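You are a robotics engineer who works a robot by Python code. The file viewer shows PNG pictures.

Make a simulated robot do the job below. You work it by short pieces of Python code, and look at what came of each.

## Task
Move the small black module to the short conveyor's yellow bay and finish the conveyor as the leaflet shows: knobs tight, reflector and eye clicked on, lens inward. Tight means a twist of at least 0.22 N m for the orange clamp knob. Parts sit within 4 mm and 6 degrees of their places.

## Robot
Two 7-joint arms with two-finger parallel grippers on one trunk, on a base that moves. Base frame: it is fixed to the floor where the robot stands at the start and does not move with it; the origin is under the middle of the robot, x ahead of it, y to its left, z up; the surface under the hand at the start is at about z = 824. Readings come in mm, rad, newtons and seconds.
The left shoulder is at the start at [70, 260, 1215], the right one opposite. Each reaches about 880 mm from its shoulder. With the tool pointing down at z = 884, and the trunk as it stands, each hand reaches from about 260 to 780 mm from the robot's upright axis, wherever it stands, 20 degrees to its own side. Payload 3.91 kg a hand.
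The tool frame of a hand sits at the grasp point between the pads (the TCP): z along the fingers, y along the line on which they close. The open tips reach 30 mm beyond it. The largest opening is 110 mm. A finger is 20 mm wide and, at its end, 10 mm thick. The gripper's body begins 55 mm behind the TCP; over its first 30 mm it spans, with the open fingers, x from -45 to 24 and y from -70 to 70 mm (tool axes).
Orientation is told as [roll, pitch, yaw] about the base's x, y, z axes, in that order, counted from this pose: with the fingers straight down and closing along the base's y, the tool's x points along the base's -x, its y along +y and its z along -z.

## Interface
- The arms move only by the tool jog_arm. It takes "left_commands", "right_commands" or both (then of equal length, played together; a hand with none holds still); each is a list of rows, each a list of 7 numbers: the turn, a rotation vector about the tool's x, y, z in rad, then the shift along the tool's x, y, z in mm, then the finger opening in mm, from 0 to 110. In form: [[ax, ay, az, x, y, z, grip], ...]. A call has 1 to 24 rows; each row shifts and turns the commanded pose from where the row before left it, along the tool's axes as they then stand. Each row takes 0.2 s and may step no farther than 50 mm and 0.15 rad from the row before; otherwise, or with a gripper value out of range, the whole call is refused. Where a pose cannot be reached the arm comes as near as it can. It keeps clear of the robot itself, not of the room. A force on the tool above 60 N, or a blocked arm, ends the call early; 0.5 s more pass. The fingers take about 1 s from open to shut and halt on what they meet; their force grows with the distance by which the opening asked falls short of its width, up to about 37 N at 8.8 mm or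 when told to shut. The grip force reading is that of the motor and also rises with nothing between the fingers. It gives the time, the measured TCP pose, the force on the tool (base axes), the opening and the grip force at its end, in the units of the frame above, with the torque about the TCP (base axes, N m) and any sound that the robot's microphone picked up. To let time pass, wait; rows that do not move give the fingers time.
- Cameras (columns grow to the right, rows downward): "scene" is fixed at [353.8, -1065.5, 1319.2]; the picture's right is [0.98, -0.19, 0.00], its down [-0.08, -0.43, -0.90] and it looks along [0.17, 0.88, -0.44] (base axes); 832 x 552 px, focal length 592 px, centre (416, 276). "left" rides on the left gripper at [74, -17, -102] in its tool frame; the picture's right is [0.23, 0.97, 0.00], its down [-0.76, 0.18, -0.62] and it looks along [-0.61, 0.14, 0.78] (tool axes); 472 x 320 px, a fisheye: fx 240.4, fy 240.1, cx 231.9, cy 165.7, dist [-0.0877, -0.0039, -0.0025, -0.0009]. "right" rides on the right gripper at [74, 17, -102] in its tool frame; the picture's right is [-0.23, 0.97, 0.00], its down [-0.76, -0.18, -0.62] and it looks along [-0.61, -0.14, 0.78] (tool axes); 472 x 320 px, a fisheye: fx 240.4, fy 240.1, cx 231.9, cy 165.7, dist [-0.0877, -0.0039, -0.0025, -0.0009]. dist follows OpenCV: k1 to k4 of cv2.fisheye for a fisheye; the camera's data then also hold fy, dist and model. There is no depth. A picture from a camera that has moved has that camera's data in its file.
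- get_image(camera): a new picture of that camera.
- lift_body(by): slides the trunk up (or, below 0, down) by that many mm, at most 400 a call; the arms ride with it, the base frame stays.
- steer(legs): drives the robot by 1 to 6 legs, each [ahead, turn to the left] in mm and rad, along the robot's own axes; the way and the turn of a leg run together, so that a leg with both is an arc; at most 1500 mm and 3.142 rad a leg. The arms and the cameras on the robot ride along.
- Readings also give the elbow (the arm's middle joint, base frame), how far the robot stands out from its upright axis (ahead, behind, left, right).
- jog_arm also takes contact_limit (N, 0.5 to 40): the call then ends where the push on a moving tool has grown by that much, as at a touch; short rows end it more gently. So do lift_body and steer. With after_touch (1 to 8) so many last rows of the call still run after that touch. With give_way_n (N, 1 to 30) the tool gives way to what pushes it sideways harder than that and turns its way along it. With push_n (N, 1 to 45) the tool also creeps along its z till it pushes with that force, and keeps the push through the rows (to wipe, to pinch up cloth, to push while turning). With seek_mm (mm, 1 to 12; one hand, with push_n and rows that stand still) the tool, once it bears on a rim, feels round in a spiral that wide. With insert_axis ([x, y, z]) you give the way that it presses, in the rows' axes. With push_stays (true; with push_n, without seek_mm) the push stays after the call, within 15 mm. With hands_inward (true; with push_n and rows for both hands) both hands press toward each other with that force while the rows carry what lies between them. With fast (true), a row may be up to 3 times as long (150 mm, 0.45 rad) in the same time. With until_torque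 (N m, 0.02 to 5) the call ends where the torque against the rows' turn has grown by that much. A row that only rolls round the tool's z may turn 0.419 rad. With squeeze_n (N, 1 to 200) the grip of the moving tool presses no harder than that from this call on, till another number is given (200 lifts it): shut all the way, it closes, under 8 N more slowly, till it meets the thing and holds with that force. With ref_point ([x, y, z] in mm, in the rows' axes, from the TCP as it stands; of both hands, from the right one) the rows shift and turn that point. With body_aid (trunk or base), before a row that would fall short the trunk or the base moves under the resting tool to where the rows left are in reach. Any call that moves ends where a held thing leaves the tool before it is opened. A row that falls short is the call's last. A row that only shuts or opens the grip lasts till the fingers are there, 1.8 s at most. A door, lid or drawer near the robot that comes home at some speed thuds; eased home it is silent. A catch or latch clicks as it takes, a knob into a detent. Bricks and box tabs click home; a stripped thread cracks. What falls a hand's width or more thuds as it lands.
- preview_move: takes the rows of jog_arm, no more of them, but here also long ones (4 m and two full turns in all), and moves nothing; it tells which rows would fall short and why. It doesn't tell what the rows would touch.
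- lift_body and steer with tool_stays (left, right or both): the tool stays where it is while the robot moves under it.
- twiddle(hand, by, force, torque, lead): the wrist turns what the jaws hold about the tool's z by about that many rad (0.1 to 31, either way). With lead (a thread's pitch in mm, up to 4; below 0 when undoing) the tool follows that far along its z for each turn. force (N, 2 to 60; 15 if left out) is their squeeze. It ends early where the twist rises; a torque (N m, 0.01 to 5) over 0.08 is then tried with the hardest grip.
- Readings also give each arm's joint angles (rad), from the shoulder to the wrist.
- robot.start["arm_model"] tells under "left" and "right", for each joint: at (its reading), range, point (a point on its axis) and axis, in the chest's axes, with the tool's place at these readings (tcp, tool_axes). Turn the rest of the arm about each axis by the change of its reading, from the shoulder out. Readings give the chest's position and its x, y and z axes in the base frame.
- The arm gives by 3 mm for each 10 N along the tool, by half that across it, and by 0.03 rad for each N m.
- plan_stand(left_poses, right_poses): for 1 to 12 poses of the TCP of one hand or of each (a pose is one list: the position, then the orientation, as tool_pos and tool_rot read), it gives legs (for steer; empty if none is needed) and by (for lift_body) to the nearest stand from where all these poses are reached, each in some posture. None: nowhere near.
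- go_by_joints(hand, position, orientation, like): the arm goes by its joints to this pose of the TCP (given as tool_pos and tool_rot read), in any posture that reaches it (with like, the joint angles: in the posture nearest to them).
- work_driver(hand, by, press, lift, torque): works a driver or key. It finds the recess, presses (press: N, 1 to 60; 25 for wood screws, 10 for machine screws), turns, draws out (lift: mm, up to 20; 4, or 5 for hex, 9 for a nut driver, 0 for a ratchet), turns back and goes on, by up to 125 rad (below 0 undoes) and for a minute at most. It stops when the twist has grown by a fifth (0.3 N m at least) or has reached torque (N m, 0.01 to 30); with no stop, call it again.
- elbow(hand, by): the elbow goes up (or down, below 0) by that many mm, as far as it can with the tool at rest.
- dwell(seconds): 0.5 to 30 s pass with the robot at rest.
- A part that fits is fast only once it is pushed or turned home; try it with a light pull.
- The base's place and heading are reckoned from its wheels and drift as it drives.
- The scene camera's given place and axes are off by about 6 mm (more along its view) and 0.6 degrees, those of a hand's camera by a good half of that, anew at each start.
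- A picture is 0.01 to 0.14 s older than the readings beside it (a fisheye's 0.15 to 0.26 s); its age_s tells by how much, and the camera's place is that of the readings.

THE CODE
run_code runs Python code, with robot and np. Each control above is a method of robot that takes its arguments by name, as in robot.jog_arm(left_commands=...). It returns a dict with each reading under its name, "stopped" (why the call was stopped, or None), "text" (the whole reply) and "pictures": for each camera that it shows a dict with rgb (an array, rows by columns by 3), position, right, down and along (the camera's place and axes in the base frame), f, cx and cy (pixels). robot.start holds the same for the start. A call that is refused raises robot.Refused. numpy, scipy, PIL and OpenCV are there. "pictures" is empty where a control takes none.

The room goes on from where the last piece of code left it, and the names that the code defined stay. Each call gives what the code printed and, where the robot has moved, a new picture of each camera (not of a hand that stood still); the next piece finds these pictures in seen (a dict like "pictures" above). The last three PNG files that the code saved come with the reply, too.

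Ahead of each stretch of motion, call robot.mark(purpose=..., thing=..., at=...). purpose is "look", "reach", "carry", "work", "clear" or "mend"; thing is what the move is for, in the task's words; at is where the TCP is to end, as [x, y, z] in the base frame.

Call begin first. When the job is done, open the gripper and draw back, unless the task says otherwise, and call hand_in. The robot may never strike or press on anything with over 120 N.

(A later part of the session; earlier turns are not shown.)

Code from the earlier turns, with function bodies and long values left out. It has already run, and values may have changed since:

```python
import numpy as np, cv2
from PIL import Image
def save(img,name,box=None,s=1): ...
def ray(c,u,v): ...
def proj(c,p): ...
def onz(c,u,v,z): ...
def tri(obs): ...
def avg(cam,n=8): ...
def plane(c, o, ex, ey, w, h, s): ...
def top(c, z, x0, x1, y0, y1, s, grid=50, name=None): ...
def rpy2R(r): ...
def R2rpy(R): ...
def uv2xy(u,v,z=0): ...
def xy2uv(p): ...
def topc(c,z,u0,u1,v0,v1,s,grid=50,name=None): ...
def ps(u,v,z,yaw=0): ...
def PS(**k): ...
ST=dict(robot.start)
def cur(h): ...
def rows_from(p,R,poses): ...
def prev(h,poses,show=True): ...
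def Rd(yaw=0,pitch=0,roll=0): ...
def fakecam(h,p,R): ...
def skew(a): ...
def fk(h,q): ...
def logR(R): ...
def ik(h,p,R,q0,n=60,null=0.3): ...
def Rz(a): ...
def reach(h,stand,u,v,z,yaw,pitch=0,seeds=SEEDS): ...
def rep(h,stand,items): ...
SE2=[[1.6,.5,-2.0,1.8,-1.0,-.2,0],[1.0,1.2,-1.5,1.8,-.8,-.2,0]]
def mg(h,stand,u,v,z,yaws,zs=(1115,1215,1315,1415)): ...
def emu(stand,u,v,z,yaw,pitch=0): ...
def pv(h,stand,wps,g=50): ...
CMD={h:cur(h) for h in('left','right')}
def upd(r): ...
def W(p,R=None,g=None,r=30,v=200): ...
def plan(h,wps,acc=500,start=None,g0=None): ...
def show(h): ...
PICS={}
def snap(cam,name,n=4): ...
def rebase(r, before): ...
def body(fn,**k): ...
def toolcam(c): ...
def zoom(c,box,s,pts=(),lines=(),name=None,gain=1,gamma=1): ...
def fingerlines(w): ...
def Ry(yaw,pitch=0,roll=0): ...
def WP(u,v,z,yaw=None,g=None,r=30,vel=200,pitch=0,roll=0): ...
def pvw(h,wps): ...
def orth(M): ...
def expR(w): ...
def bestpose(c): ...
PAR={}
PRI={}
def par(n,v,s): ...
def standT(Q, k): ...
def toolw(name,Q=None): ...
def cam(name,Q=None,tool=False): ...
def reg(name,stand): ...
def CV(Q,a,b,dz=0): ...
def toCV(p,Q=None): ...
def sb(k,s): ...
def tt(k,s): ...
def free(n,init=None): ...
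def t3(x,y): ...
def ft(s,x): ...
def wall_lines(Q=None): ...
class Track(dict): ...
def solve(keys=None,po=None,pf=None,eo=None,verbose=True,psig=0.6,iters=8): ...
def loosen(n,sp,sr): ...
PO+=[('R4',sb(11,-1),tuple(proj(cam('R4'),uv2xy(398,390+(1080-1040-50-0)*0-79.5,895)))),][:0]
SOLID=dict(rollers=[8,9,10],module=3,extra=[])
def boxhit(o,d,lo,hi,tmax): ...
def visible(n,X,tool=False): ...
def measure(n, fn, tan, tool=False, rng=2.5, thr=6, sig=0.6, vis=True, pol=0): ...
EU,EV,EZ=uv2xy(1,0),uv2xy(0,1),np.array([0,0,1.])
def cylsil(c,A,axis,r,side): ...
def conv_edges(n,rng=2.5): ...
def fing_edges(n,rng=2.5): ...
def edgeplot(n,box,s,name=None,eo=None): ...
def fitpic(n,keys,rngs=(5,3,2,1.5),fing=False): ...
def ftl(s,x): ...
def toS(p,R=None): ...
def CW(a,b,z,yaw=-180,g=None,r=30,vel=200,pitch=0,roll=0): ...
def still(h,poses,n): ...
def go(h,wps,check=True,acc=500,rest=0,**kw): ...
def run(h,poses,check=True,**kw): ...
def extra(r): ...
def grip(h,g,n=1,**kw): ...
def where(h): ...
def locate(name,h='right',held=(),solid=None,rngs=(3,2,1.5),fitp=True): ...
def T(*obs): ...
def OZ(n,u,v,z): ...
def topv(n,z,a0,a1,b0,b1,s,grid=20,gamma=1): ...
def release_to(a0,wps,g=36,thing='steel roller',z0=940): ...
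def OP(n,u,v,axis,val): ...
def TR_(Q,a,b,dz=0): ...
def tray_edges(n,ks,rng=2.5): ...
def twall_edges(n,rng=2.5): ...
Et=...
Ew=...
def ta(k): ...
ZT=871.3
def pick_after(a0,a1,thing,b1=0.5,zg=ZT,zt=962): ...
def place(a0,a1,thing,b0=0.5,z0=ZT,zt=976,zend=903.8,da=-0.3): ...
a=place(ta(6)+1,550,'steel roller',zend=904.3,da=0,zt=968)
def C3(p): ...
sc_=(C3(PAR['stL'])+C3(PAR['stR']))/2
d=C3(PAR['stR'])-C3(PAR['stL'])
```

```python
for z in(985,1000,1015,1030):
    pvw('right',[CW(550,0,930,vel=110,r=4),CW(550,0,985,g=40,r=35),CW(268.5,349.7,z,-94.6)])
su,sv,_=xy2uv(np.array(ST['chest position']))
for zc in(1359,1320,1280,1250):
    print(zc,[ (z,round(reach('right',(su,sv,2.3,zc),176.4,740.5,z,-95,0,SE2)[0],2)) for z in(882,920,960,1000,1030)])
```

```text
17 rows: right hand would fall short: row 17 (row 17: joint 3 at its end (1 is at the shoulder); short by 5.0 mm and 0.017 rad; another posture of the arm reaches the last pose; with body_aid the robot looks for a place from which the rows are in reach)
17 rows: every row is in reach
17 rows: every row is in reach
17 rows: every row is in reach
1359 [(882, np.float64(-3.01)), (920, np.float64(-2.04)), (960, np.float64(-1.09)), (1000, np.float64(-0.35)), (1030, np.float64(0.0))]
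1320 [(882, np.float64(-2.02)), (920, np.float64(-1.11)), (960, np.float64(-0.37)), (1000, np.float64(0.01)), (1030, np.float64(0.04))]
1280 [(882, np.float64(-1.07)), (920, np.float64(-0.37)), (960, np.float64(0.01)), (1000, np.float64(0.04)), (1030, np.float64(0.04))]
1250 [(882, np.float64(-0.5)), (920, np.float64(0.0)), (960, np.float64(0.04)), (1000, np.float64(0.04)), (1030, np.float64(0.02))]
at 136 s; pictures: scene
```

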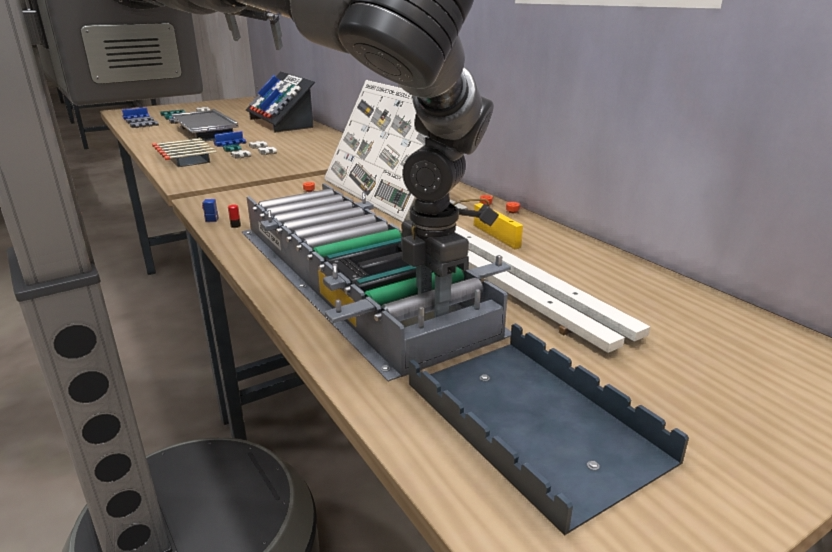

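```python
def mg1(h,st,u,v,z,yw): 
    b=reach(h,st,u,v,z,yw,0,SE2); return '%5.2f(j%d)'%(max(b[0],-.99),b[2])
it=[('R','stop',176,740,882,-95),('R','stopHi',176,740,950,-95),('R','stopP',500,389,945,-180),('R','stopPhi',500,389,985,-180),('R','railB',354,645,860,-90),('R','railN',181,288,915,-90),('R','railNhi',181,288,965,-90),('R','railFhi',181,493,965,-90),('L','NL',31,288,945,135),('L','NLhi',31,288,985,135),('L','FL',31,495,945,135),('R','NL',31,288,945,-180),('R','NR',331,288,985,-180)]
for st in[(3,28,2),(3,65,2),(3,75,2),(25,70,4),(3,28,12),(20,40,10)]:
    print(st)
    for h,n,u,v,z,yw in it: print('   ',h,'%-8s'%n,' '.join(mg1({'R':'right','L':'left'}[h],st+(zc,),u,v,z,yw) for zc in(1210,1290,1360,1425)))
```

```text
(3, 28, 2)
    R stop      0.00(j3) -0.99(j3) -0.99(j3) -0.99(j3)
    R stopHi    0.05(j3) -0.09(j3) -0.99(j3) -0.99(j3)
    R stopP    -0.06(j5)  0.20(j5)  0.40(j5)  0.57(j5)
    R stopPhi  -0.41(j5)  0.09(j5)  0.28(j5)  0.47(j5)
    R railB     0.38(j5)  0.45(j3)  0.43(j3)  0.30(j3)
    R railN    -0.99(j4) -0.43(j4)  0.13(j4)  0.34(j5)
    R railNhi  -0.99(j4) -0.99(j4) -0.08(j4)  0.18(j4)
    R railFhi   0.39(j5)  0.39(j5)  0.40(j5)  0.43(j5)
    L NL        0.08(j2)  0.06(j2)  0.08(j2)  0.13(j2)
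    L NLhi      0.11(j2)  0.06(j2)  0.06(j2)  0.09(j2)
    L FL        0.24(j2)  0.22(j2)  0.22(j2)  0.21(j2)
    R NL        0.06(j4)  0.17(j4)  0.22(j2)  0.28(j2)
    R NR       -0.99(j4) -0.99(j4) -0.52(j4)  0.11(j4)
(3, 65, 2)
    R stop      0.35(j3)  0.32(j3) -0.03(j3) -0.99(j3)
    R stopHi    0.32(j3)  0.36(j3)  0.32(j3)  0.01(j3)
    R stopP    -0.58(j5)  0.17(j5)  0.41(j5)  0.61(j5)
    R stopPhi  -0.99(j5)  0.03(j5)  0.28(j5)  0.49(j5)
    R railB     0.38(j5)  0.46(j5)  0.50(j3)  0.46(j7)
    R railN    -0.99(j4) -0.99(j4)  0.06(j4)  0.28(j4)
    R railNhi  -0.99(j4) -0.99(j4) -0.67(j4)  0.11(j4)
    R railFhi   0.29(j4)  0.37(j4)  0.40(j5)  0.42(j5)
    L NL        0.00(j2) -0.08(j2)  0.01(j2)  0.08(j2)
    L NLhi      0.04(j2) -0.08(j2) -0.04(j2)  0.03(j2)
    L FL        0.24(j2)  0.23(j2)  0.22(j2)  0.23(j2)
    R NL       -0.12(j4)  0.08(j2)  0.13(j2)  0.21(j2)
    R NR       -0.99(j4) -0.99(j4) -0.99(j4)  0.04(j4)
(3, 75, 2)
    R stop      0.36(j5)  0.39(j3)  0.18(j3) -0.99(j3)
    R stopHi    0.33(j5)  0.37(j5)  0.39(j3)  0.20(j3)
    R stopP    -0.67(j5)  0.17(j5)  0.42(j5)  0.60(j4)
    R stopPhi  -0.99(j5)  0.03(j5)  0.28(j5)  0.50(j5)
    R railB     0.37(j5)  0.46(j5)  0.52(j3)  0.47(j3)
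    R railN    -0.99(j4) -0.99(j4)  0.04(j4)  0.27(j4)
    R railNhi  -0.99(j4) -0.99(j4) -0.82(j4)  0.09(j4)
    R railFhi   0.25(j4)  0.33(j4)  0.39(j5)  0.41(j5)
    L NL       -0.10(j2) -0.18(j2) -0.02(j2)  0.06(j2)
    L NLhi      0.02(j2) -0.19(j2) -0.13(j2)  0.02(j2)
    L FL        0.24(j2)  0.22(j2)  0.22(j2)  0.23(j2)
    R NL       -0.25(j4)  0.05(j2)  0.10(j2)  0.19(j2)
    R NR       -0.99(j4) -0.99(j4) -0.99(j4)  0.02(j4)
(25, 70, 4)
    R stop      0.36(j5)  0.40(j3)  0.19(j3) -0.99(j3)
    R stopHi    0.33(j5)  0.37(j5)  0.40(j3)  0.21(j3)
    R stopP    -0.66(j5)  0.17(j5)  0.40(j4)  0.56(j4)
    R stopPhi  -0.99(j5)  0.02(j5)  0.28(j5)  0.46(j4)
    R railB     0.37(j5)  0.45(j5)  0.53(j5)  0.50(j7)
    R railN    -0.99(j4) -0.99(j4)  0.05(j4)  0.27(j5)
    R railNhi  -0.99(j4) -0.99(j4) -0.70(j4)  0.10(j4)
    R railFhi   0.25(j4)  0.34(j4)  0.39(j5)  0.41(j5)
    L NL        0.01(j2) -0.04(j2)  0.03(j2)  0.09(j2)
    L NLhi      0.06(j2) -0.03(j2)  0.00(j2)  0.05(j2)
    L FL        0.26(j2)  0.24(j2)  0.24(j2)  0.25(j2)
    R NL        0.02(j4)  0.05(j2)  0.09(j2)  0.17(j2)
    R NR       -0.99(j4) -0.99(j4) -0.99(j4) -0.03(j4)
(3, 28, 12)
    R stop      0.35(j5)  0.39(j3)  0.20(j3) -0.99(j3)
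    R stopHi    0.30(j5)  0.36(j5)  0.39(j3)  0.22(j3)
    R stopP     0.27(j5)  0.35(j5)  0.50(j4)  0.64(j4)
    R stopPhi   0.25(j4)  0.32(j4)  0.42(j5)  0.55(j4)
    R railB     0.35(j5)  0.46(j5)  0.51(j3)  0.47(j7)
    R railN    -0.99(j4) -0.99(j4)  0.03(j4)  0.26(j4)
    R railNhi  -0.99(j4) -0.99(j4) -0.90(j4)  0.08(j4)
    R railFhi   0.25(j4)  0.33(j4)  0.38(j5)  0.43(j5)
    L NL       -0.11(j2) -0.20(j2) -0.08(j2)  0.03(j2)
    L NLhi      0.01(j2) -0.20(j2) -0.17(j2)  0.00(j2)
    L FL        0.03(j2)  0.02(j2)  0.01(j2) -0.14(j2)
    R NL       -0.56(j4)  0.03(j4)  0.20(j4)  0.29(j5)
    R NR       -0.99(j4) -0.99(j4) -0.99(j4)  0.05(j4)
(20, 40, 10)
    R stop      0.35(j5)  0.40(j3)  0.20(j3) -0.99(j3)
    R stopHi    0.31(j5)  0.36(j5)  0.40(j3)  0.22(j3)
    R stopP     0.21(j4)  0.26(j5)  0.44(j4)  0.59(j4)
    R stopPhi   0.18(j4)  0.20(j5)  0.35(j5)  0.50(j4)
    R railB     0.35(j5)  0.45(j5)  0.54(j3)  0.50(j3)
    R railN    -0.99(j4) -0.99(j4)  0.04(j4)  0.27(j4)
    R railNhi  -0.99(j4) -0.99(j4) -0.79(j4)  0.09(j4)
    R railFhi   0.25(j4)  0.34(j4)  0.39(j5)  0.42(j5)
    L NL        0.02(j2)  0.00(j2)  0.02(j2)  0.07(j2)
    L NLhi      0.05(j2)  0.00(j2)  0.00(j2)  0.04(j2)
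    L FL        0.12(j2)  0.11(j2)  0.11(j2)  0.10(j2)
    R NL       -0.17(j4)  0.09(j4)  0.21(j2)  0.27(j5)
    R NR       -0.99(j4) -0.99(j4) -0.99(j4)  0.02(j4)
at 136 s; pictures: none, as the robot has not moved
```

```python
wp=[CW(550,0,930,vel=110,r=4),CW(550,0,990,g=40,r=35),CW(268.5,349.7,1095,-94.6)]
pvw('right',wp+[CW(268.5,349.7,1040,-94.6)])
robot.mark(purpose='reach',thing='yellow end stop',at=CW(268.5,349.7,882)['p'].tolist())
go('right',wp,rest=2)
locate('R9'); edgeplot('R9',(0,0,472,230),3,'a.png',PICS['R9']['E']);
```

```text
19 rows: every row is in reach
right t 139.7 uvz [ 176.6  737.7 1096.5] rpy [  0.17   0.4  -95.02] err [ 0.1 -2.7  1.5] F [-1.1 -0.6  0. ] T [ 0.03 -0.    0.02] w 39.4 gf 0.0 q [ 1.7  -0.04 -2.42  0.53 -1.17  0.79 -2.34] stop None
it 2 n 150 median |r| 0.167 prior 0.3
R9 seen at [ 269.39  347.21 1096.34] rpy [  0.2    0.38 -94.57] corr [ 0.51 -0.25  0.37] sd [0.77 0.92 1.1 ]
at 140 s; pictures: scene, right, a.png
```

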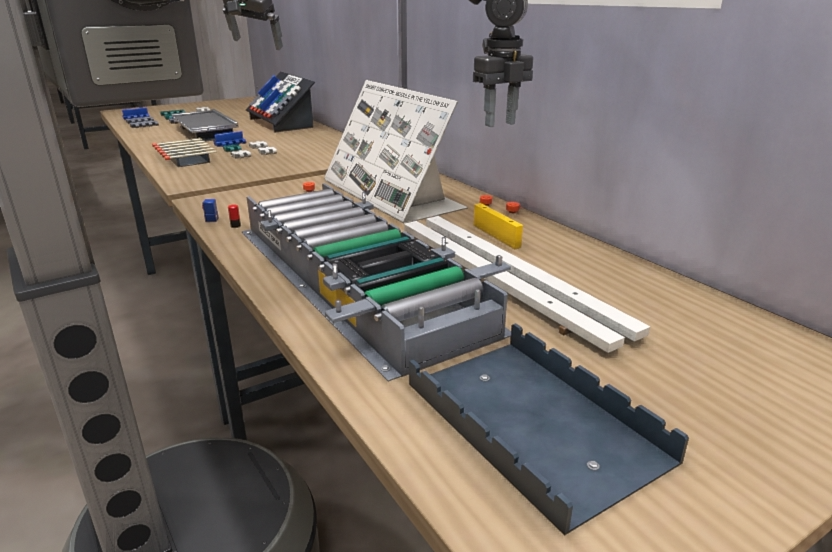

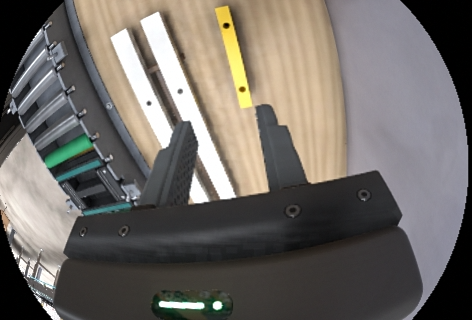

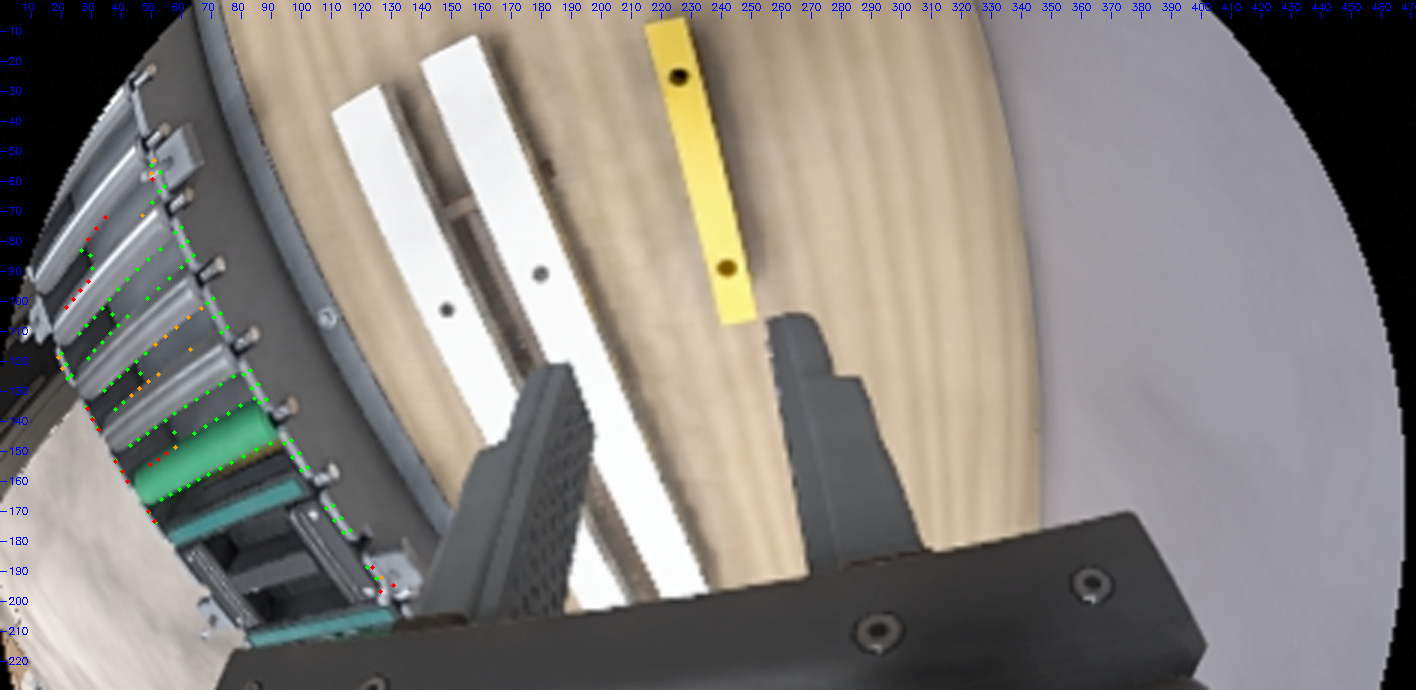

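```python
body(robot.lift_body,by=-155)
def blob(n,u,v,rad=6,dark=True,ch=None):
    im=PICS[n]['rgb'].astype(float); im=im.mean(2) if ch is None else im[...,ch]
    for _ in range(3):
        yy,xx=np.mgrid[int(v)-rad-1:int(v)+rad+3,int(u)-rad-1:int(u)+rad+3]; yy=np.clip(yy,0,im.shape[0]-1); xx=np.clip(xx,0,im.shape[1]-1); z=im[yy,xx]*(1 if dark else -1); m=np.hypot(xx-u,yy-v)<=rad
        hi,lo=np.percentile(z[m],85),np.percentile(z[m],3); w=np.clip(((hi+lo)/2-z)/(0.5*(hi-lo))+.5,0,1)*m
        u,v=(w*xx).sum()/w.sum(),(w*yy).sum()/w.sum()
    return u,v,np.sqrt(w.sum()/np.pi)
locate('R10'); save(PICS['R10']['rgb'],'a.png',None,3)
hs={k:blob('R9',*p,rad=5) for k,p in dict(stL=(226,25),stR=(242,89),rAL=(148.5,103),rBL=(180,91)).items()}; print(hs)
for k,(u,v,r_) in hs.items():
    o=[('R9',u,v)]+[(n,*uv) for n,fn,uv in PO if n in('R1','R2') and fn(PAR) is PAR[k]]
    print(k,T(*o))
```

```text
left t 142.3 uvz [-453.   461.3 1062.3] rpy [ 10.14 -27.04  35.1 ] err [ 0.2  0.3 -0.2] F [-0.2 -1.   0.6] T [-0.01 -0.02  0.  ] w 109.8 gf 0.1 q [ 2.42  0.8  -2.43  2.28 -1.38 -0.1  -2.82] stop None
right t 142.3 uvz [176.9 739.3 940.8] rpy [  0.17   0.4  -95.02] err [ 0.1 -2.7  1.5] F [-0.4  0.6  1.1] T [ 0.01 -0.01  0.01] w 39.4 gf 0.0 q [ 1.69 -0.04 -2.42  0.52 -1.17  0.78 -2.34] stop None
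[26.1, 8.9, 0.407] [26.2, 5.6, 1204.9] [762.0, 284.0, 598.0, 326.0]
it 1 n 55 median |r| 0.174 prior 0.2
R10 seen at [269.18 347.59 941.15] rpy [  0.17   0.41 -94.69] corr [-0.08 -0.51  0.4 ] sd [1.12 0.99 0.88]
{'stL': (np.float64(225.85401022048413), np.float64(25.19987383163721), np.float64(3.046474736679549)), 'stR': (np.float64(241.8839035663226), np.float64(88.92730263802119), np.float64(3.010783843480676)), 'rAL': (np.float64(148.51207006310912), np.float64(102.90303851071582), np.float64(2.306107989078212)), 'rBL': (np.float64(179.76278658732616), np.float64(90.9009952708135), np.float64(2.6377941164455483))}
stL (array([218.8, 359.4, 867.6]), [[-0.0, -0.0], [-0.4, -0.1], [0.0, 0.3]])
stR (array([318.7, 351.5, 867. ]), [[-0.1, -0.3], [-0.3, 0.0], [-0.0, 0.3]])
rAL (array([298. , 198.8, 846.9]), [[0.1, 0.2], [0.1, 0.0], [0.1, -0.1]])
rBL (array([298. , 257. , 845.8]), [[-0.0, -0.1], [-0.1, -0.1], [-0.1, 0.1]])
at 142 s; pictures: scene, right, left, a.png
```

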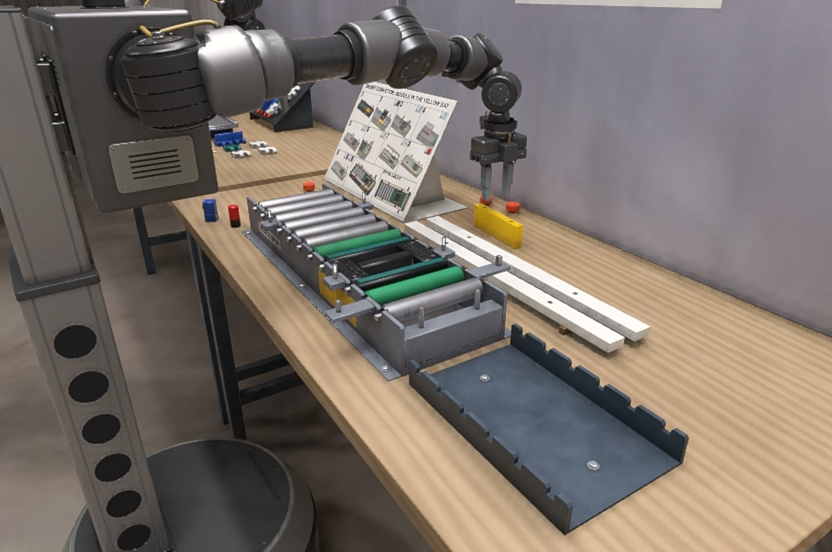

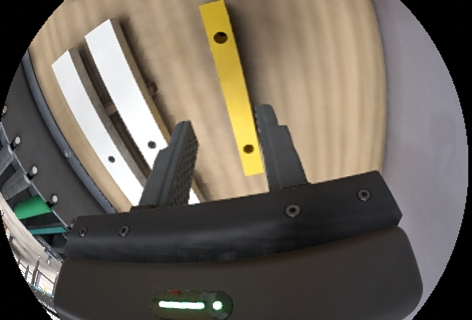

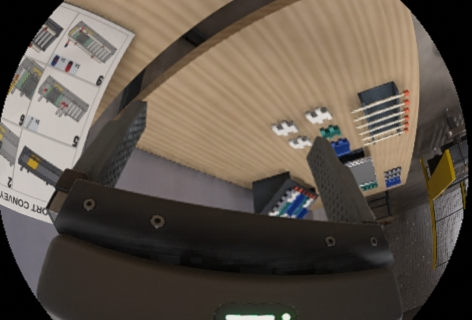

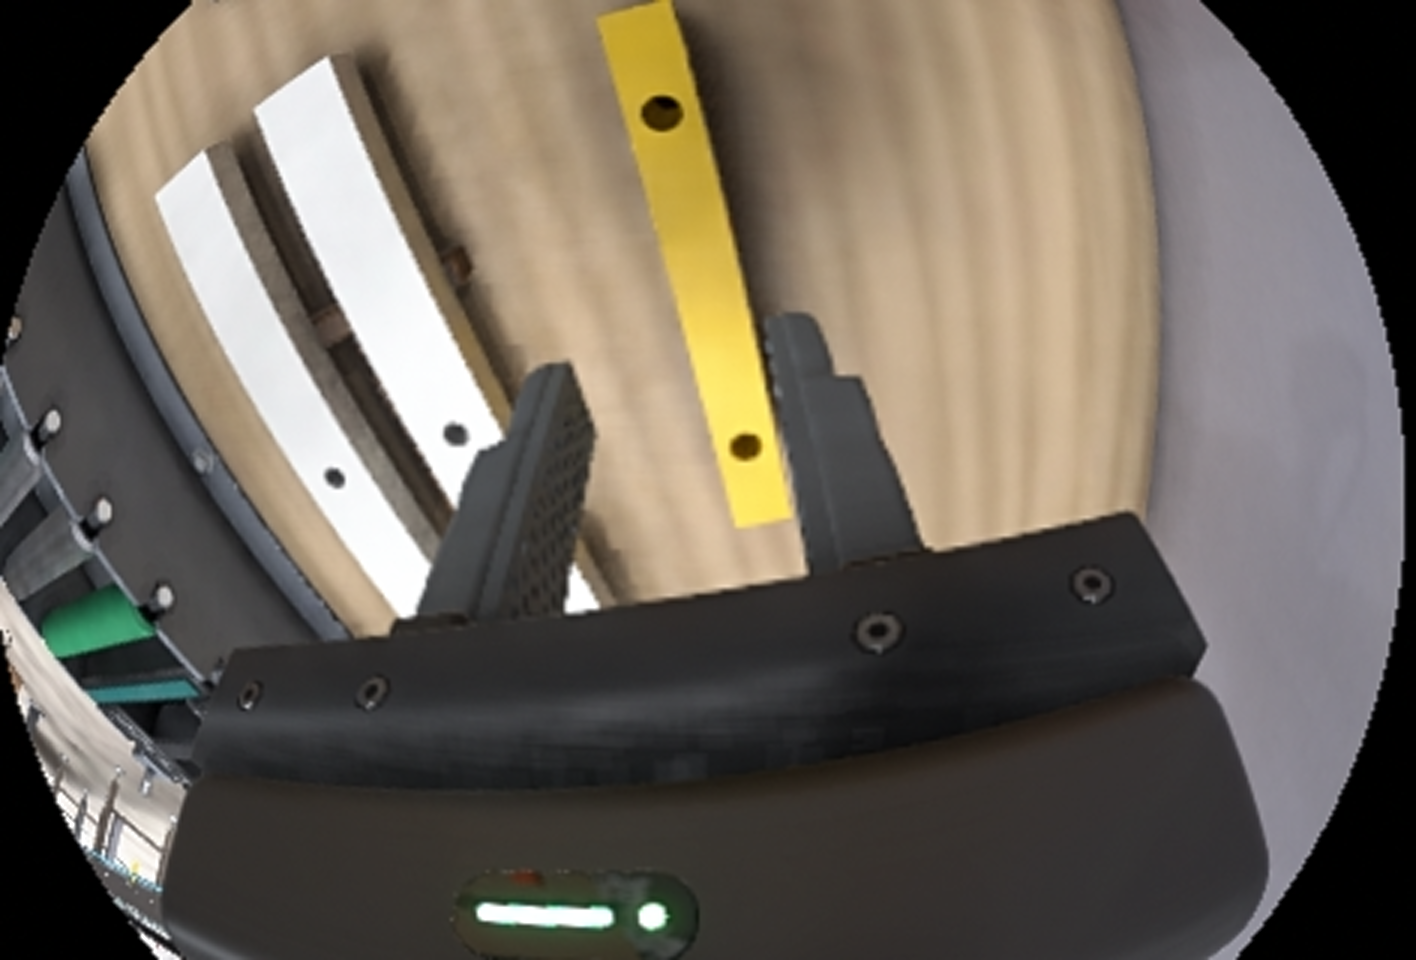

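```python
h2={k:blob('R10',*p,rad=r_) for k,p,r_ in[('stL',t3(662,114),10),('stR',t3(745,446),8),('rAL',t3(335,478),6),('rBL',t3(456,434),7)]}; print(h2)
for k,(u,v,r_) in h2.items():
    o=[('R10',u,v),('R9',*hs[k][:2])]+[(n,*uv) for n,fn,uv in PO if n in('R1','R2') and fn(PAR) is PAR[k]]
    print(k,T(*o),OZ('R10',u,v,867.3 if k[0]=='s' else 846.3))
print('cmd',C3(CMD['right'][0]))
for z in(940,920,900,875): pvw('right',[CW(268,357.5,z,-94.5,pitch=-0.2)])
```

```text
{'stL': (np.float64(220.19981534283244), np.float64(37.27790118781067), np.float64(6.296831192570069)), 'stR': (np.float64(248.1102761376513), np.float64(148.4799755472058), np.float64(4.740464939064464)), 'rAL': (np.float64(111.18122739898328), np.float64(158.84302447460826), np.float64(3.158035321328771)), 'rBL': (np.float64(151.40315879467835), np.float64(144.45225060371075), np.float64(3.8416173595564973))}
stL (array([218.9, 359.3, 867.7]), [[0.1, -0.1], [-0.1, 0.0], [-0.4, -0.1], [0.0, 0.3]]) [219.  359.2 867.3]
stR (array([318.7, 351.3, 867.4]), [[-0.1, -0.5], [-0.2, -0.1], [-0.3, 0.1], [-0.0, 0.4]]) [319.3 351.2 867.3]
rAL (array([297.9, 198.9, 846.6]), [[-0.0, 0.2], [0.2, 0.1], [0.0, -0.0], [0.1, -0.1]]) [297.9 198.8 846.3]
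rBL (array([298. , 256.9, 846. ]), [[0.1, -0.1], [-0.1, -0.0], [-0.1, -0.0], [-0.1, 0.1]]) [297.9 256.9 846.3]
cmd [268.9 351.3 939.3]
1 rows: every row is in reach
2 rows: every row is in reach
3 rows: every row is in reach
4 rows: right hand would fall short: row 4 (row 4: joint 3 at its end (1 is at the shoulder); short by 7.0 mm and 0.0 rad; another posture of the arm reaches the last pose; with body_aid the robot looks for a place from which the rows are in reach)
at 142 s; pictures: scene
```

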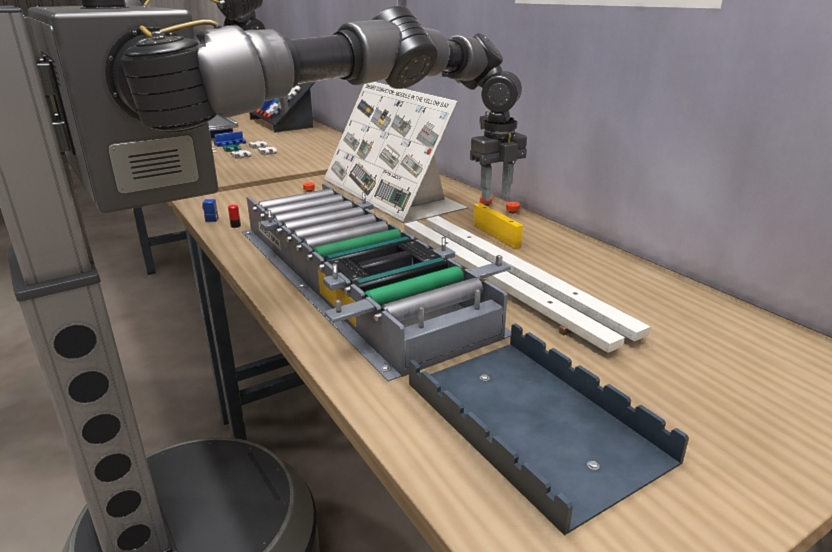

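```python
go('right',[CW(268.8,358.9,933,-94.5,pitch=-0.3,roll=-0.25,vel=40)])
print(where('right'))
body(robot.lift_body,by=-60)
print(where('right'))
locate('R11'); 
u,v,_=blob('R11',*proj(cam('R11'),CV(PAR,218.9,359.3,867.5-PAR['conv'][3])),rad=14); print(u,v,_)
def intool(n,u,v,z):
    c=cam(n,tool=True); return onz(c,u,v,z).round(2)
print('hole in tool frame',intool('R11',u,v,toolw('R11')[0][2]-867.5))
save(PICS['R11']['rgb'],'a.png',None,3)
```

```text
right t 143.2 uvz [178.7 743.2 935. ] rpy [ -0.06   0.   -95.02] err [ 1.9 -6.4  2. ] F [-0.1 -0.8 -0.2] T [0.   0.   0.02] w 39.4 gf 0.0 q [ 1.66 -0.09 -2.56  0.42 -1.11  0.93 -2.32] stop None
[270.7 352.5 935. ]
left t 144.6 uvz [-451.7  460.  1002.5] rpy [ 10.14 -27.04  35.1 ] err [ 0.4  0.3 -0.3] F [-0.2 -0.2  0.7] T [ 0.04 -0.01 -0.01] w 109.8 gf 0.0 q [ 2.42  0.8  -2.43  2.29 -1.38 -0.09 -2.81] stop None
right t 144.6 uvz [176.9 743.8 875.5] rpy [  0.06   0.   -95.02] err [ 1.9 -6.4  2. ] F [-0.2 -0.   0.3] T [-0.   -0.03 -0.02] w 39.4 gf 0.1 q [ 1.66 -0.09 -2.57  0.42 -1.11  0.93 -2.31] stop None
[26.1, 8.9, 0.407] [27.1, 5.8, 1142.6] [769.0, 284.0, 597.0, 323.0]
[268.9 353.1 875.5]
it 2 n 4 median |r| 0.08 prior 0.4
R11 seen at [268.74 353.38 874.38] rpy [  0.12   0.02 -94.67] corr [-0.28  0.1  -0.77] sd [1.37 1.33 0.89]
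200.52168867133184 60.026428579636196 10.361967291160893
hole in tool frame [49.01  0.9   6.88]
at 145 s; pictures: scene, right, left, a.png
```

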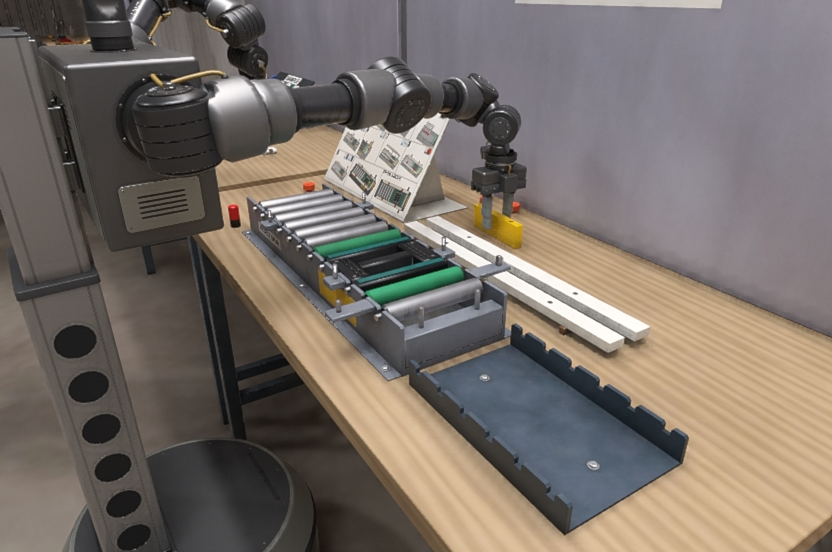

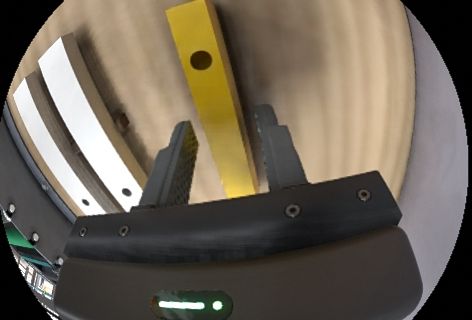

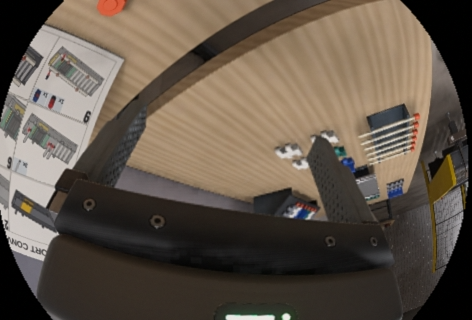

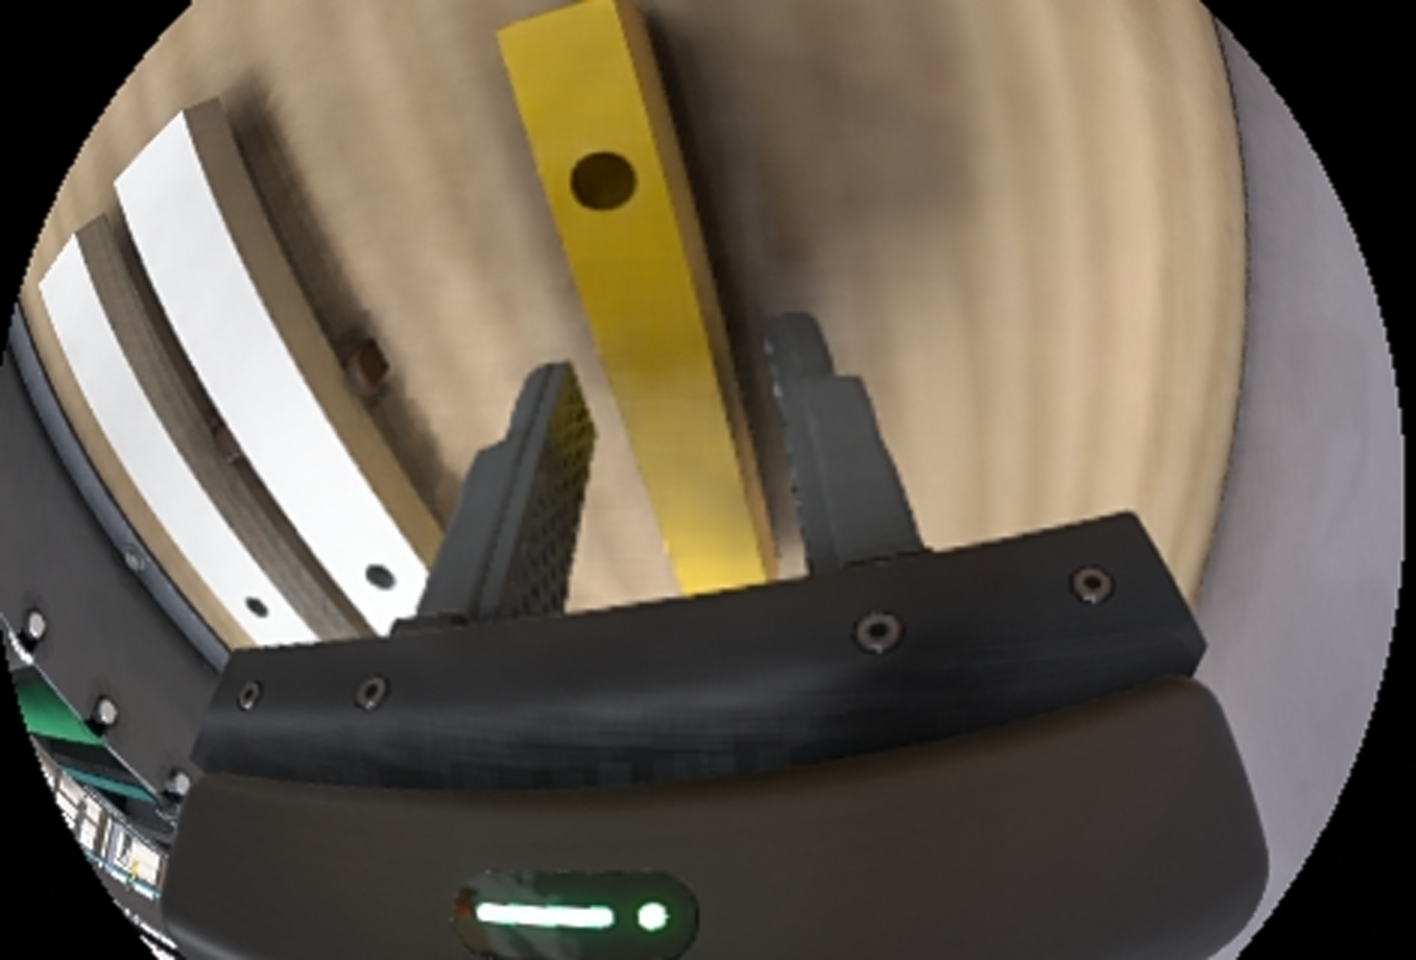

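```python
grip('right',0,2)
robot.mark(purpose='carry',thing='yellow end stop',at=CW(595,0,928)['p'].tolist())
body(robot.lift_body,by=155)
locate('R12',held=[([-82,-11,5],[82,11,53])])
u,v,rr=blob('R12',200.5,60,rad=14); print(u,v,rr,'hole in tool frame',intool('R12',u,v,6.9))
tcR=cam('R12',tool=True)
save(PICS['R12']['rgb'],'a.png',None,3)
im=plane(tcR,[90,-25,6.9],[0,1,0],[-1,0,0],50,170,6)
for y in(-9,0,9): im[::5,int((y+25)*6)]=(255,0,0)
for x in(80,75,50,0,-50): im[int((90-x)*6),::5]=(255,0,0)
Image.fromarray(im).save('b.png')
```

```text
right t 145.6 uvz [176.6 744.1 873.9] rpy [ -0.06   0.   -95.02] err [ 1.6 -6.   0.4] F [ 1.2 -1.2  0.1] T [-0.03 -0.06 -0.05] w 17.7 gf 37.1 q [ 1.65 -0.09 -2.57  0.42 -1.11  0.93 -2.31] stop None
left t 148.1 uvz [-452.3  461.5 1155.8] rpy [ 10.26 -26.93  35.16] err [ 0.3  0.1 -0.3] F [-0.4  0.1 -1. ] T [-0.01 -0.01 -0.03] w 109.8 gf 0.1 q [ 2.42  0.8  -2.44  2.29 -1.38 -0.1  -2.81] stop None
right t 148.1 uvz [ 176.8  744.4 1028.2] rpy [ -0.06   0.   -95.02] err [ 1.6 -6.   0.4] F [ 0.3  0.5 -2. ] T [ 0.01 -0.01 -0.01] w 17.7 gf 37.4 q [ 1.65 -0.09 -2.56  0.42 -1.11  0.92 -2.31] stop None
[26.1, 8.9, 0.407] [27.4, 6.3, 1298.7] [770.0, 284.0, 598.0, 323.0]
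it 1 n 116 median |r| 0.179 prior 0.6
R12 seen at [ 268.76  353.42 1028.55] rpy [ -0.16  -0.07 -94.73] corr [-0.03 -0.3   0.4 ] sd [0.88 0.91 1.02]
196.78951467413327 60.39563128833605 10.258757083651432 hole in tool frame [49.31 -0.82  6.9 ]
at 148 s; pictures: scene, right, left, a.png, b.png
```

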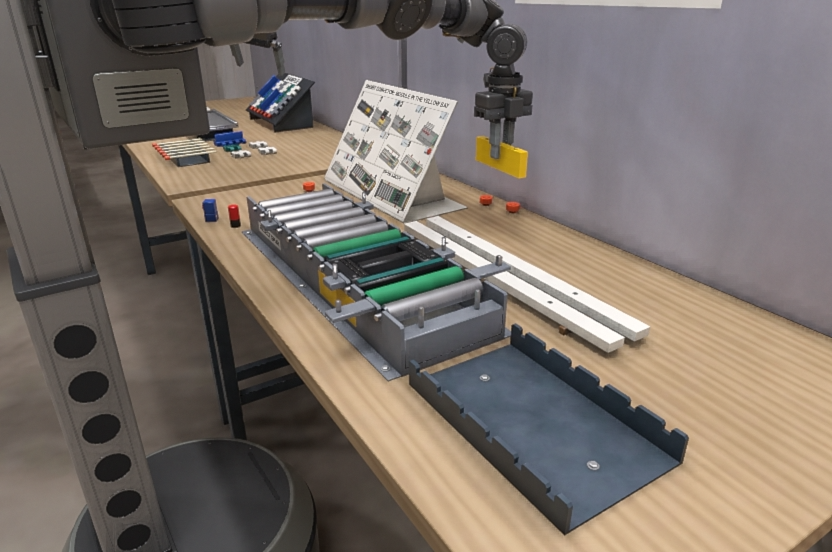

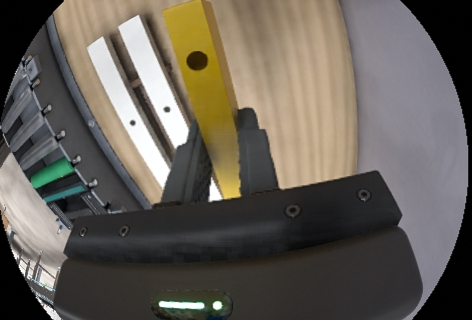

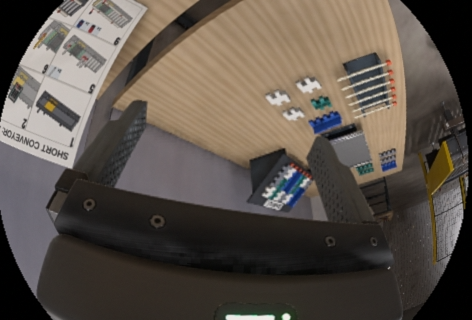

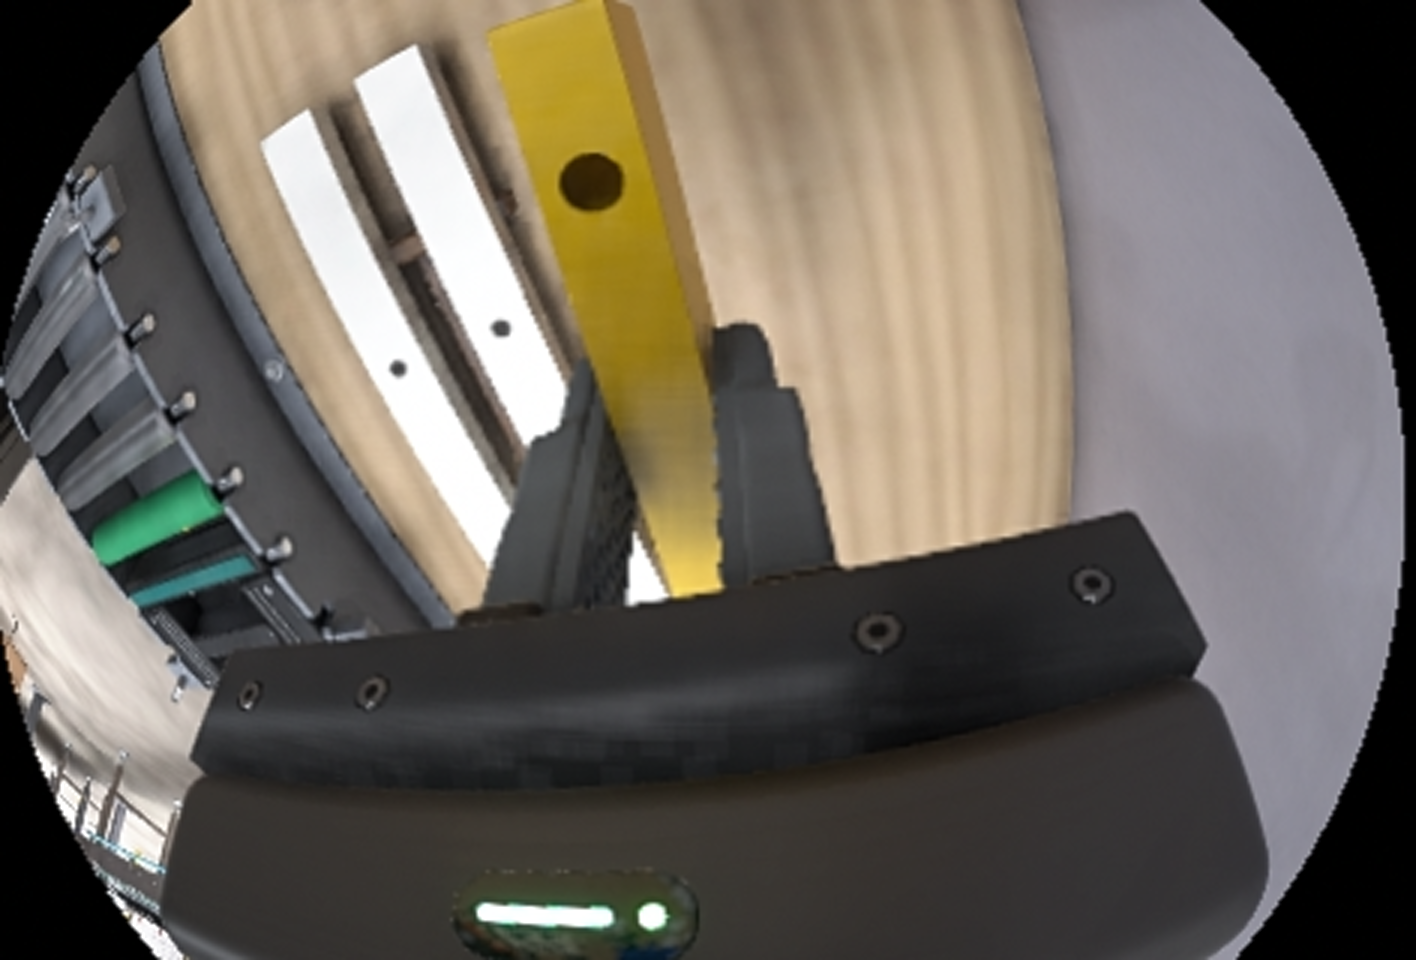

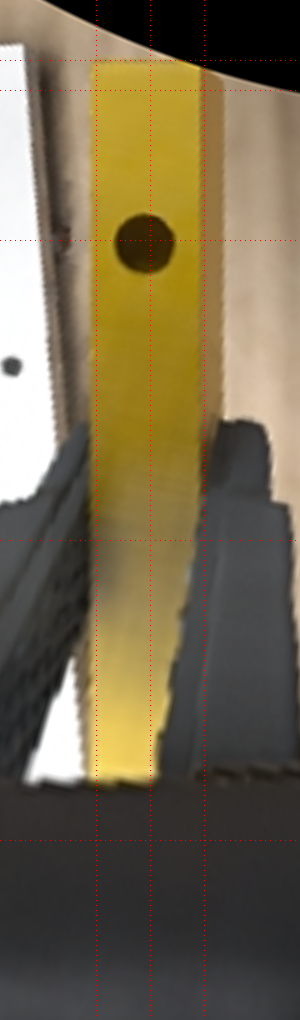

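```python
for n in('R5','R6','R7','R8','R9','R10','R11','R12'): PRI['pic_'+n]=(np.zeros(6),np.array([.6]*3+[.0012]*3))
par('held_stop',[9.2,6.9,0],[.4,1,.005]); par('held_rol',[17.5],[1.5])
def held_edges(rng):
    E=[]; xs=np.array([20,30,40,60,70.])
    E+=measure('R12',lambda Q,c:np.c_[xs,-Q['held_stop'][0]+xs*Q['held_stop'][2],np.full(5,Q['held_stop'][1])],[1,0,0],True,rng,sig=.3)
    E+=measure('R12',lambda Q,c:np.c_[xs,Q['held_stop'][0]+xs*Q['held_stop'][2],np.full(5,Q['held_stop'][1])],[1,0,0],True,rng,sig=.3)
    xr=np.arange(25,70,6.)
    for sd in(1,-1): E+=measure('R5',lambda Q,c,sd=sd:cylsil(c,np.c_[xr,0*xr,0*xr+Q['held_rol'][0]],np.array([1.,0,0]),Q['rol'][1],sd),[1,0,0],True,rng,sig=.4)
    return E
par('pins',[595,50,-50,4],[2,1.5,1.5,.4])
def pin_edges(n,rng):
    E=[]; zs=np.arange(-19,2,4.)
    for j in(1,2):
        for sd in(1,-1): E+=measure(n,lambda Q,c,j=j,sd=sd:cylsil(c,CV(Q,Q['pins'][0],Q['pins'][j],zs),EZ,Q['pins'][3],sd),EZ,rng=rng,sig=.6,thr=8)
    return E
for rng in(2.5,1.5):
    EO=sum([conv_edges(n,1.5) for n in('R0','L0','R1','R2','R4','R5','R6','R7','R8','R9','R10','R12')],[])+sum([fing_edges(n,1.5) for n in('R0','L0','L1','R1','R4','R9','R10','R11')],[])+held_edges(rng)+sum([pin_edges(n,rng) for n in('R4','R7','R8')],[])+Et+Ew
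    SD=solve(iters=5)
for k in('cam_right','cam_left','conv','hw','fing','rol','held_stop','held_rol','pins','tray'): print(k,PAR[k],'+-',SD[k])
for n in('R1','R4','R5','R6','R7','R8','R9','R10','R12'): print(n,xy2uv(PAR['pic_'+n][:3]).round(2),np.degrees(PAR['pic_'+n][3:]).round(2))
print(intool('R12',u,v,PAR['held_stop'][1]))
Image.fromarray(np.hstack([edgeplot('R8',(50,60,150,210),6),edgeplot('R7',(380,10,450,160),6),edgeplot('R12',(150,0,260,150),6)])).save('a.png')
```

```text
it 4 n 2109 median |r| 0.151 prior 40.6
it 4 n 2106 median |r| 0.154 prior 40.2
cam_right [-4.791  3.755  1.585  0.     0.001 -0.002] +- [0.152 0.115 0.467 0.001 0.001 0.001]
cam_left [-1.512  0.201  3.962 -0.003 -0.004  0.002] +- [0.264 0.283 0.514 0.002 0.002 0.001]
conv [-94.783 392.789  -0.007 898.434] +- [0.26  0.351 0.001 0.551]
hw [87.674 93.838] +- [0.094 0.105]
fing [ 9.546 30.092  9.049] +- [0.064 0.433 0.119]
rol [-11.617  14.954] +- [0.298 0.05 ]
held_stop [ 8.969  6.066 -0.001] +- [0.064 0.614 0.002]
held_rol [16.975] +- [0.546]
pins [593.455  49.926 -50.289   4.023] +- [0.447 0.273 0.329 0.124]
tray [655.939   0.35   -0.    850.1  ] +- [0.501 0.349 0.002 0.68 ]
R1 [-0.15 -0.83  0.01] [ 0.01  0.07 -0.06]
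R4 [-0.86  0.92 -0.22] [ 0.01 -0.01 -0.02]
R5 [0.23 0.34 0.05] [-0.01 -0.    0.  ]
R6 [ 0.06  0.58 -0.56] [-0.01  0.    0.01]
R7 [ 0.79 -0.21  0.12] [-0.02  0.    0.07]
R8 [ 0.65 -0.23 -0.3 ] [-0.03  0.01  0.01]
R9 [ 0.19 -0.1   0.19] [-0.02  0.01  0.01]
R10 [-0.2  -0.23  0.28] [-0.    0.02 -0.02]
R12 [-0.28 -0.24  0.34] [-0.02  0.04 -0.04]
[49.39 -0.14  6.07]
at 148 s; pictures: a.png
```

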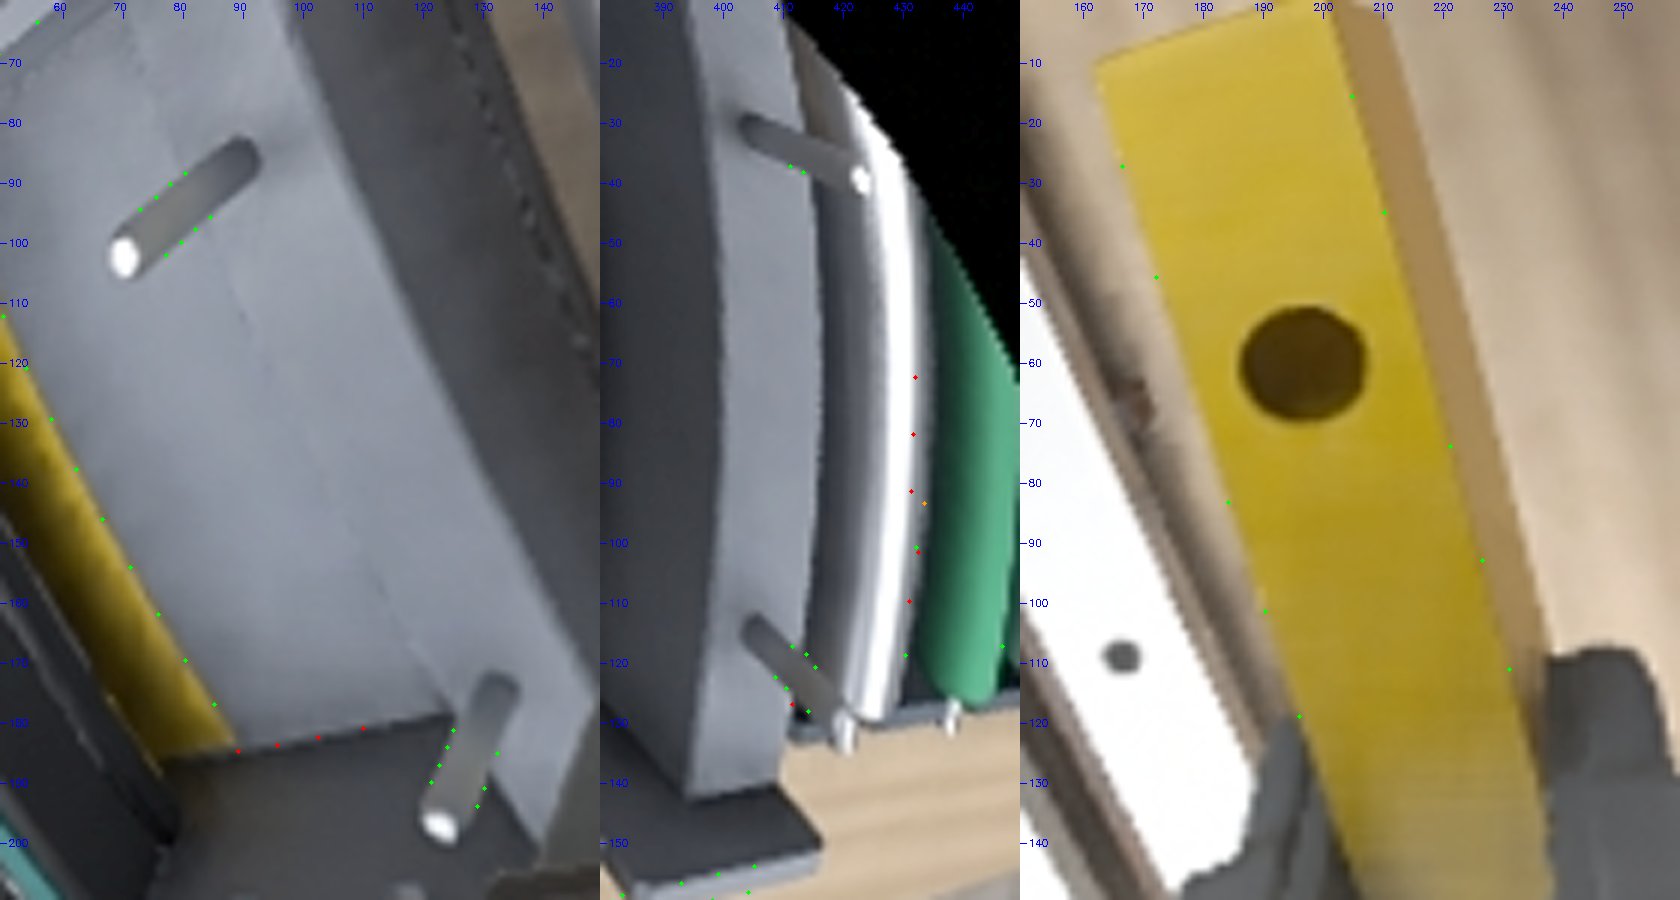

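```python
wp=[CW(560,40,995,-171,r=45),CW(593.5,0.4,985,-180,r=12),CW(593.5,0.4,968,-180,vel=80)]
pvw('right',wp+[CW(593.5,.4,927)])
go('right',wp,rest=2); print(where('right'))
HS=[([-82,-11,5],[82,11,53])]
q,R=locate('R13',held=HS); edgeplot('R13',(0,0,472,230),3,'a.png',PICS['R13']['E']);
```

```text
18 rows: every row is in reach
right t 151.9 uvz [500.5 383.  966.3] rpy [  -0.34    0.   -180.27] err [ 1.8 -5.9 -1.7] F [ 0.   0.  -2.7] T [ 0.02  0.02 -0.01] w 17.7 gf 37.1 q [ 1.73  1.44 -2.03  2.09 -1.3  -0.12 -0.9 ] stop None
[595.3  -5.4 966.3]
it 2 n 92 median |r| 0.116 prior 0.6
R13 seen at [595.52  -5.29 965.93] rpy [  -0.37   -0.01 -180.01] corr [ 0.1  -0.15 -0.22] sd [0.31 0.38 0.43]
at 152 s; pictures: scene, right, a.png
```

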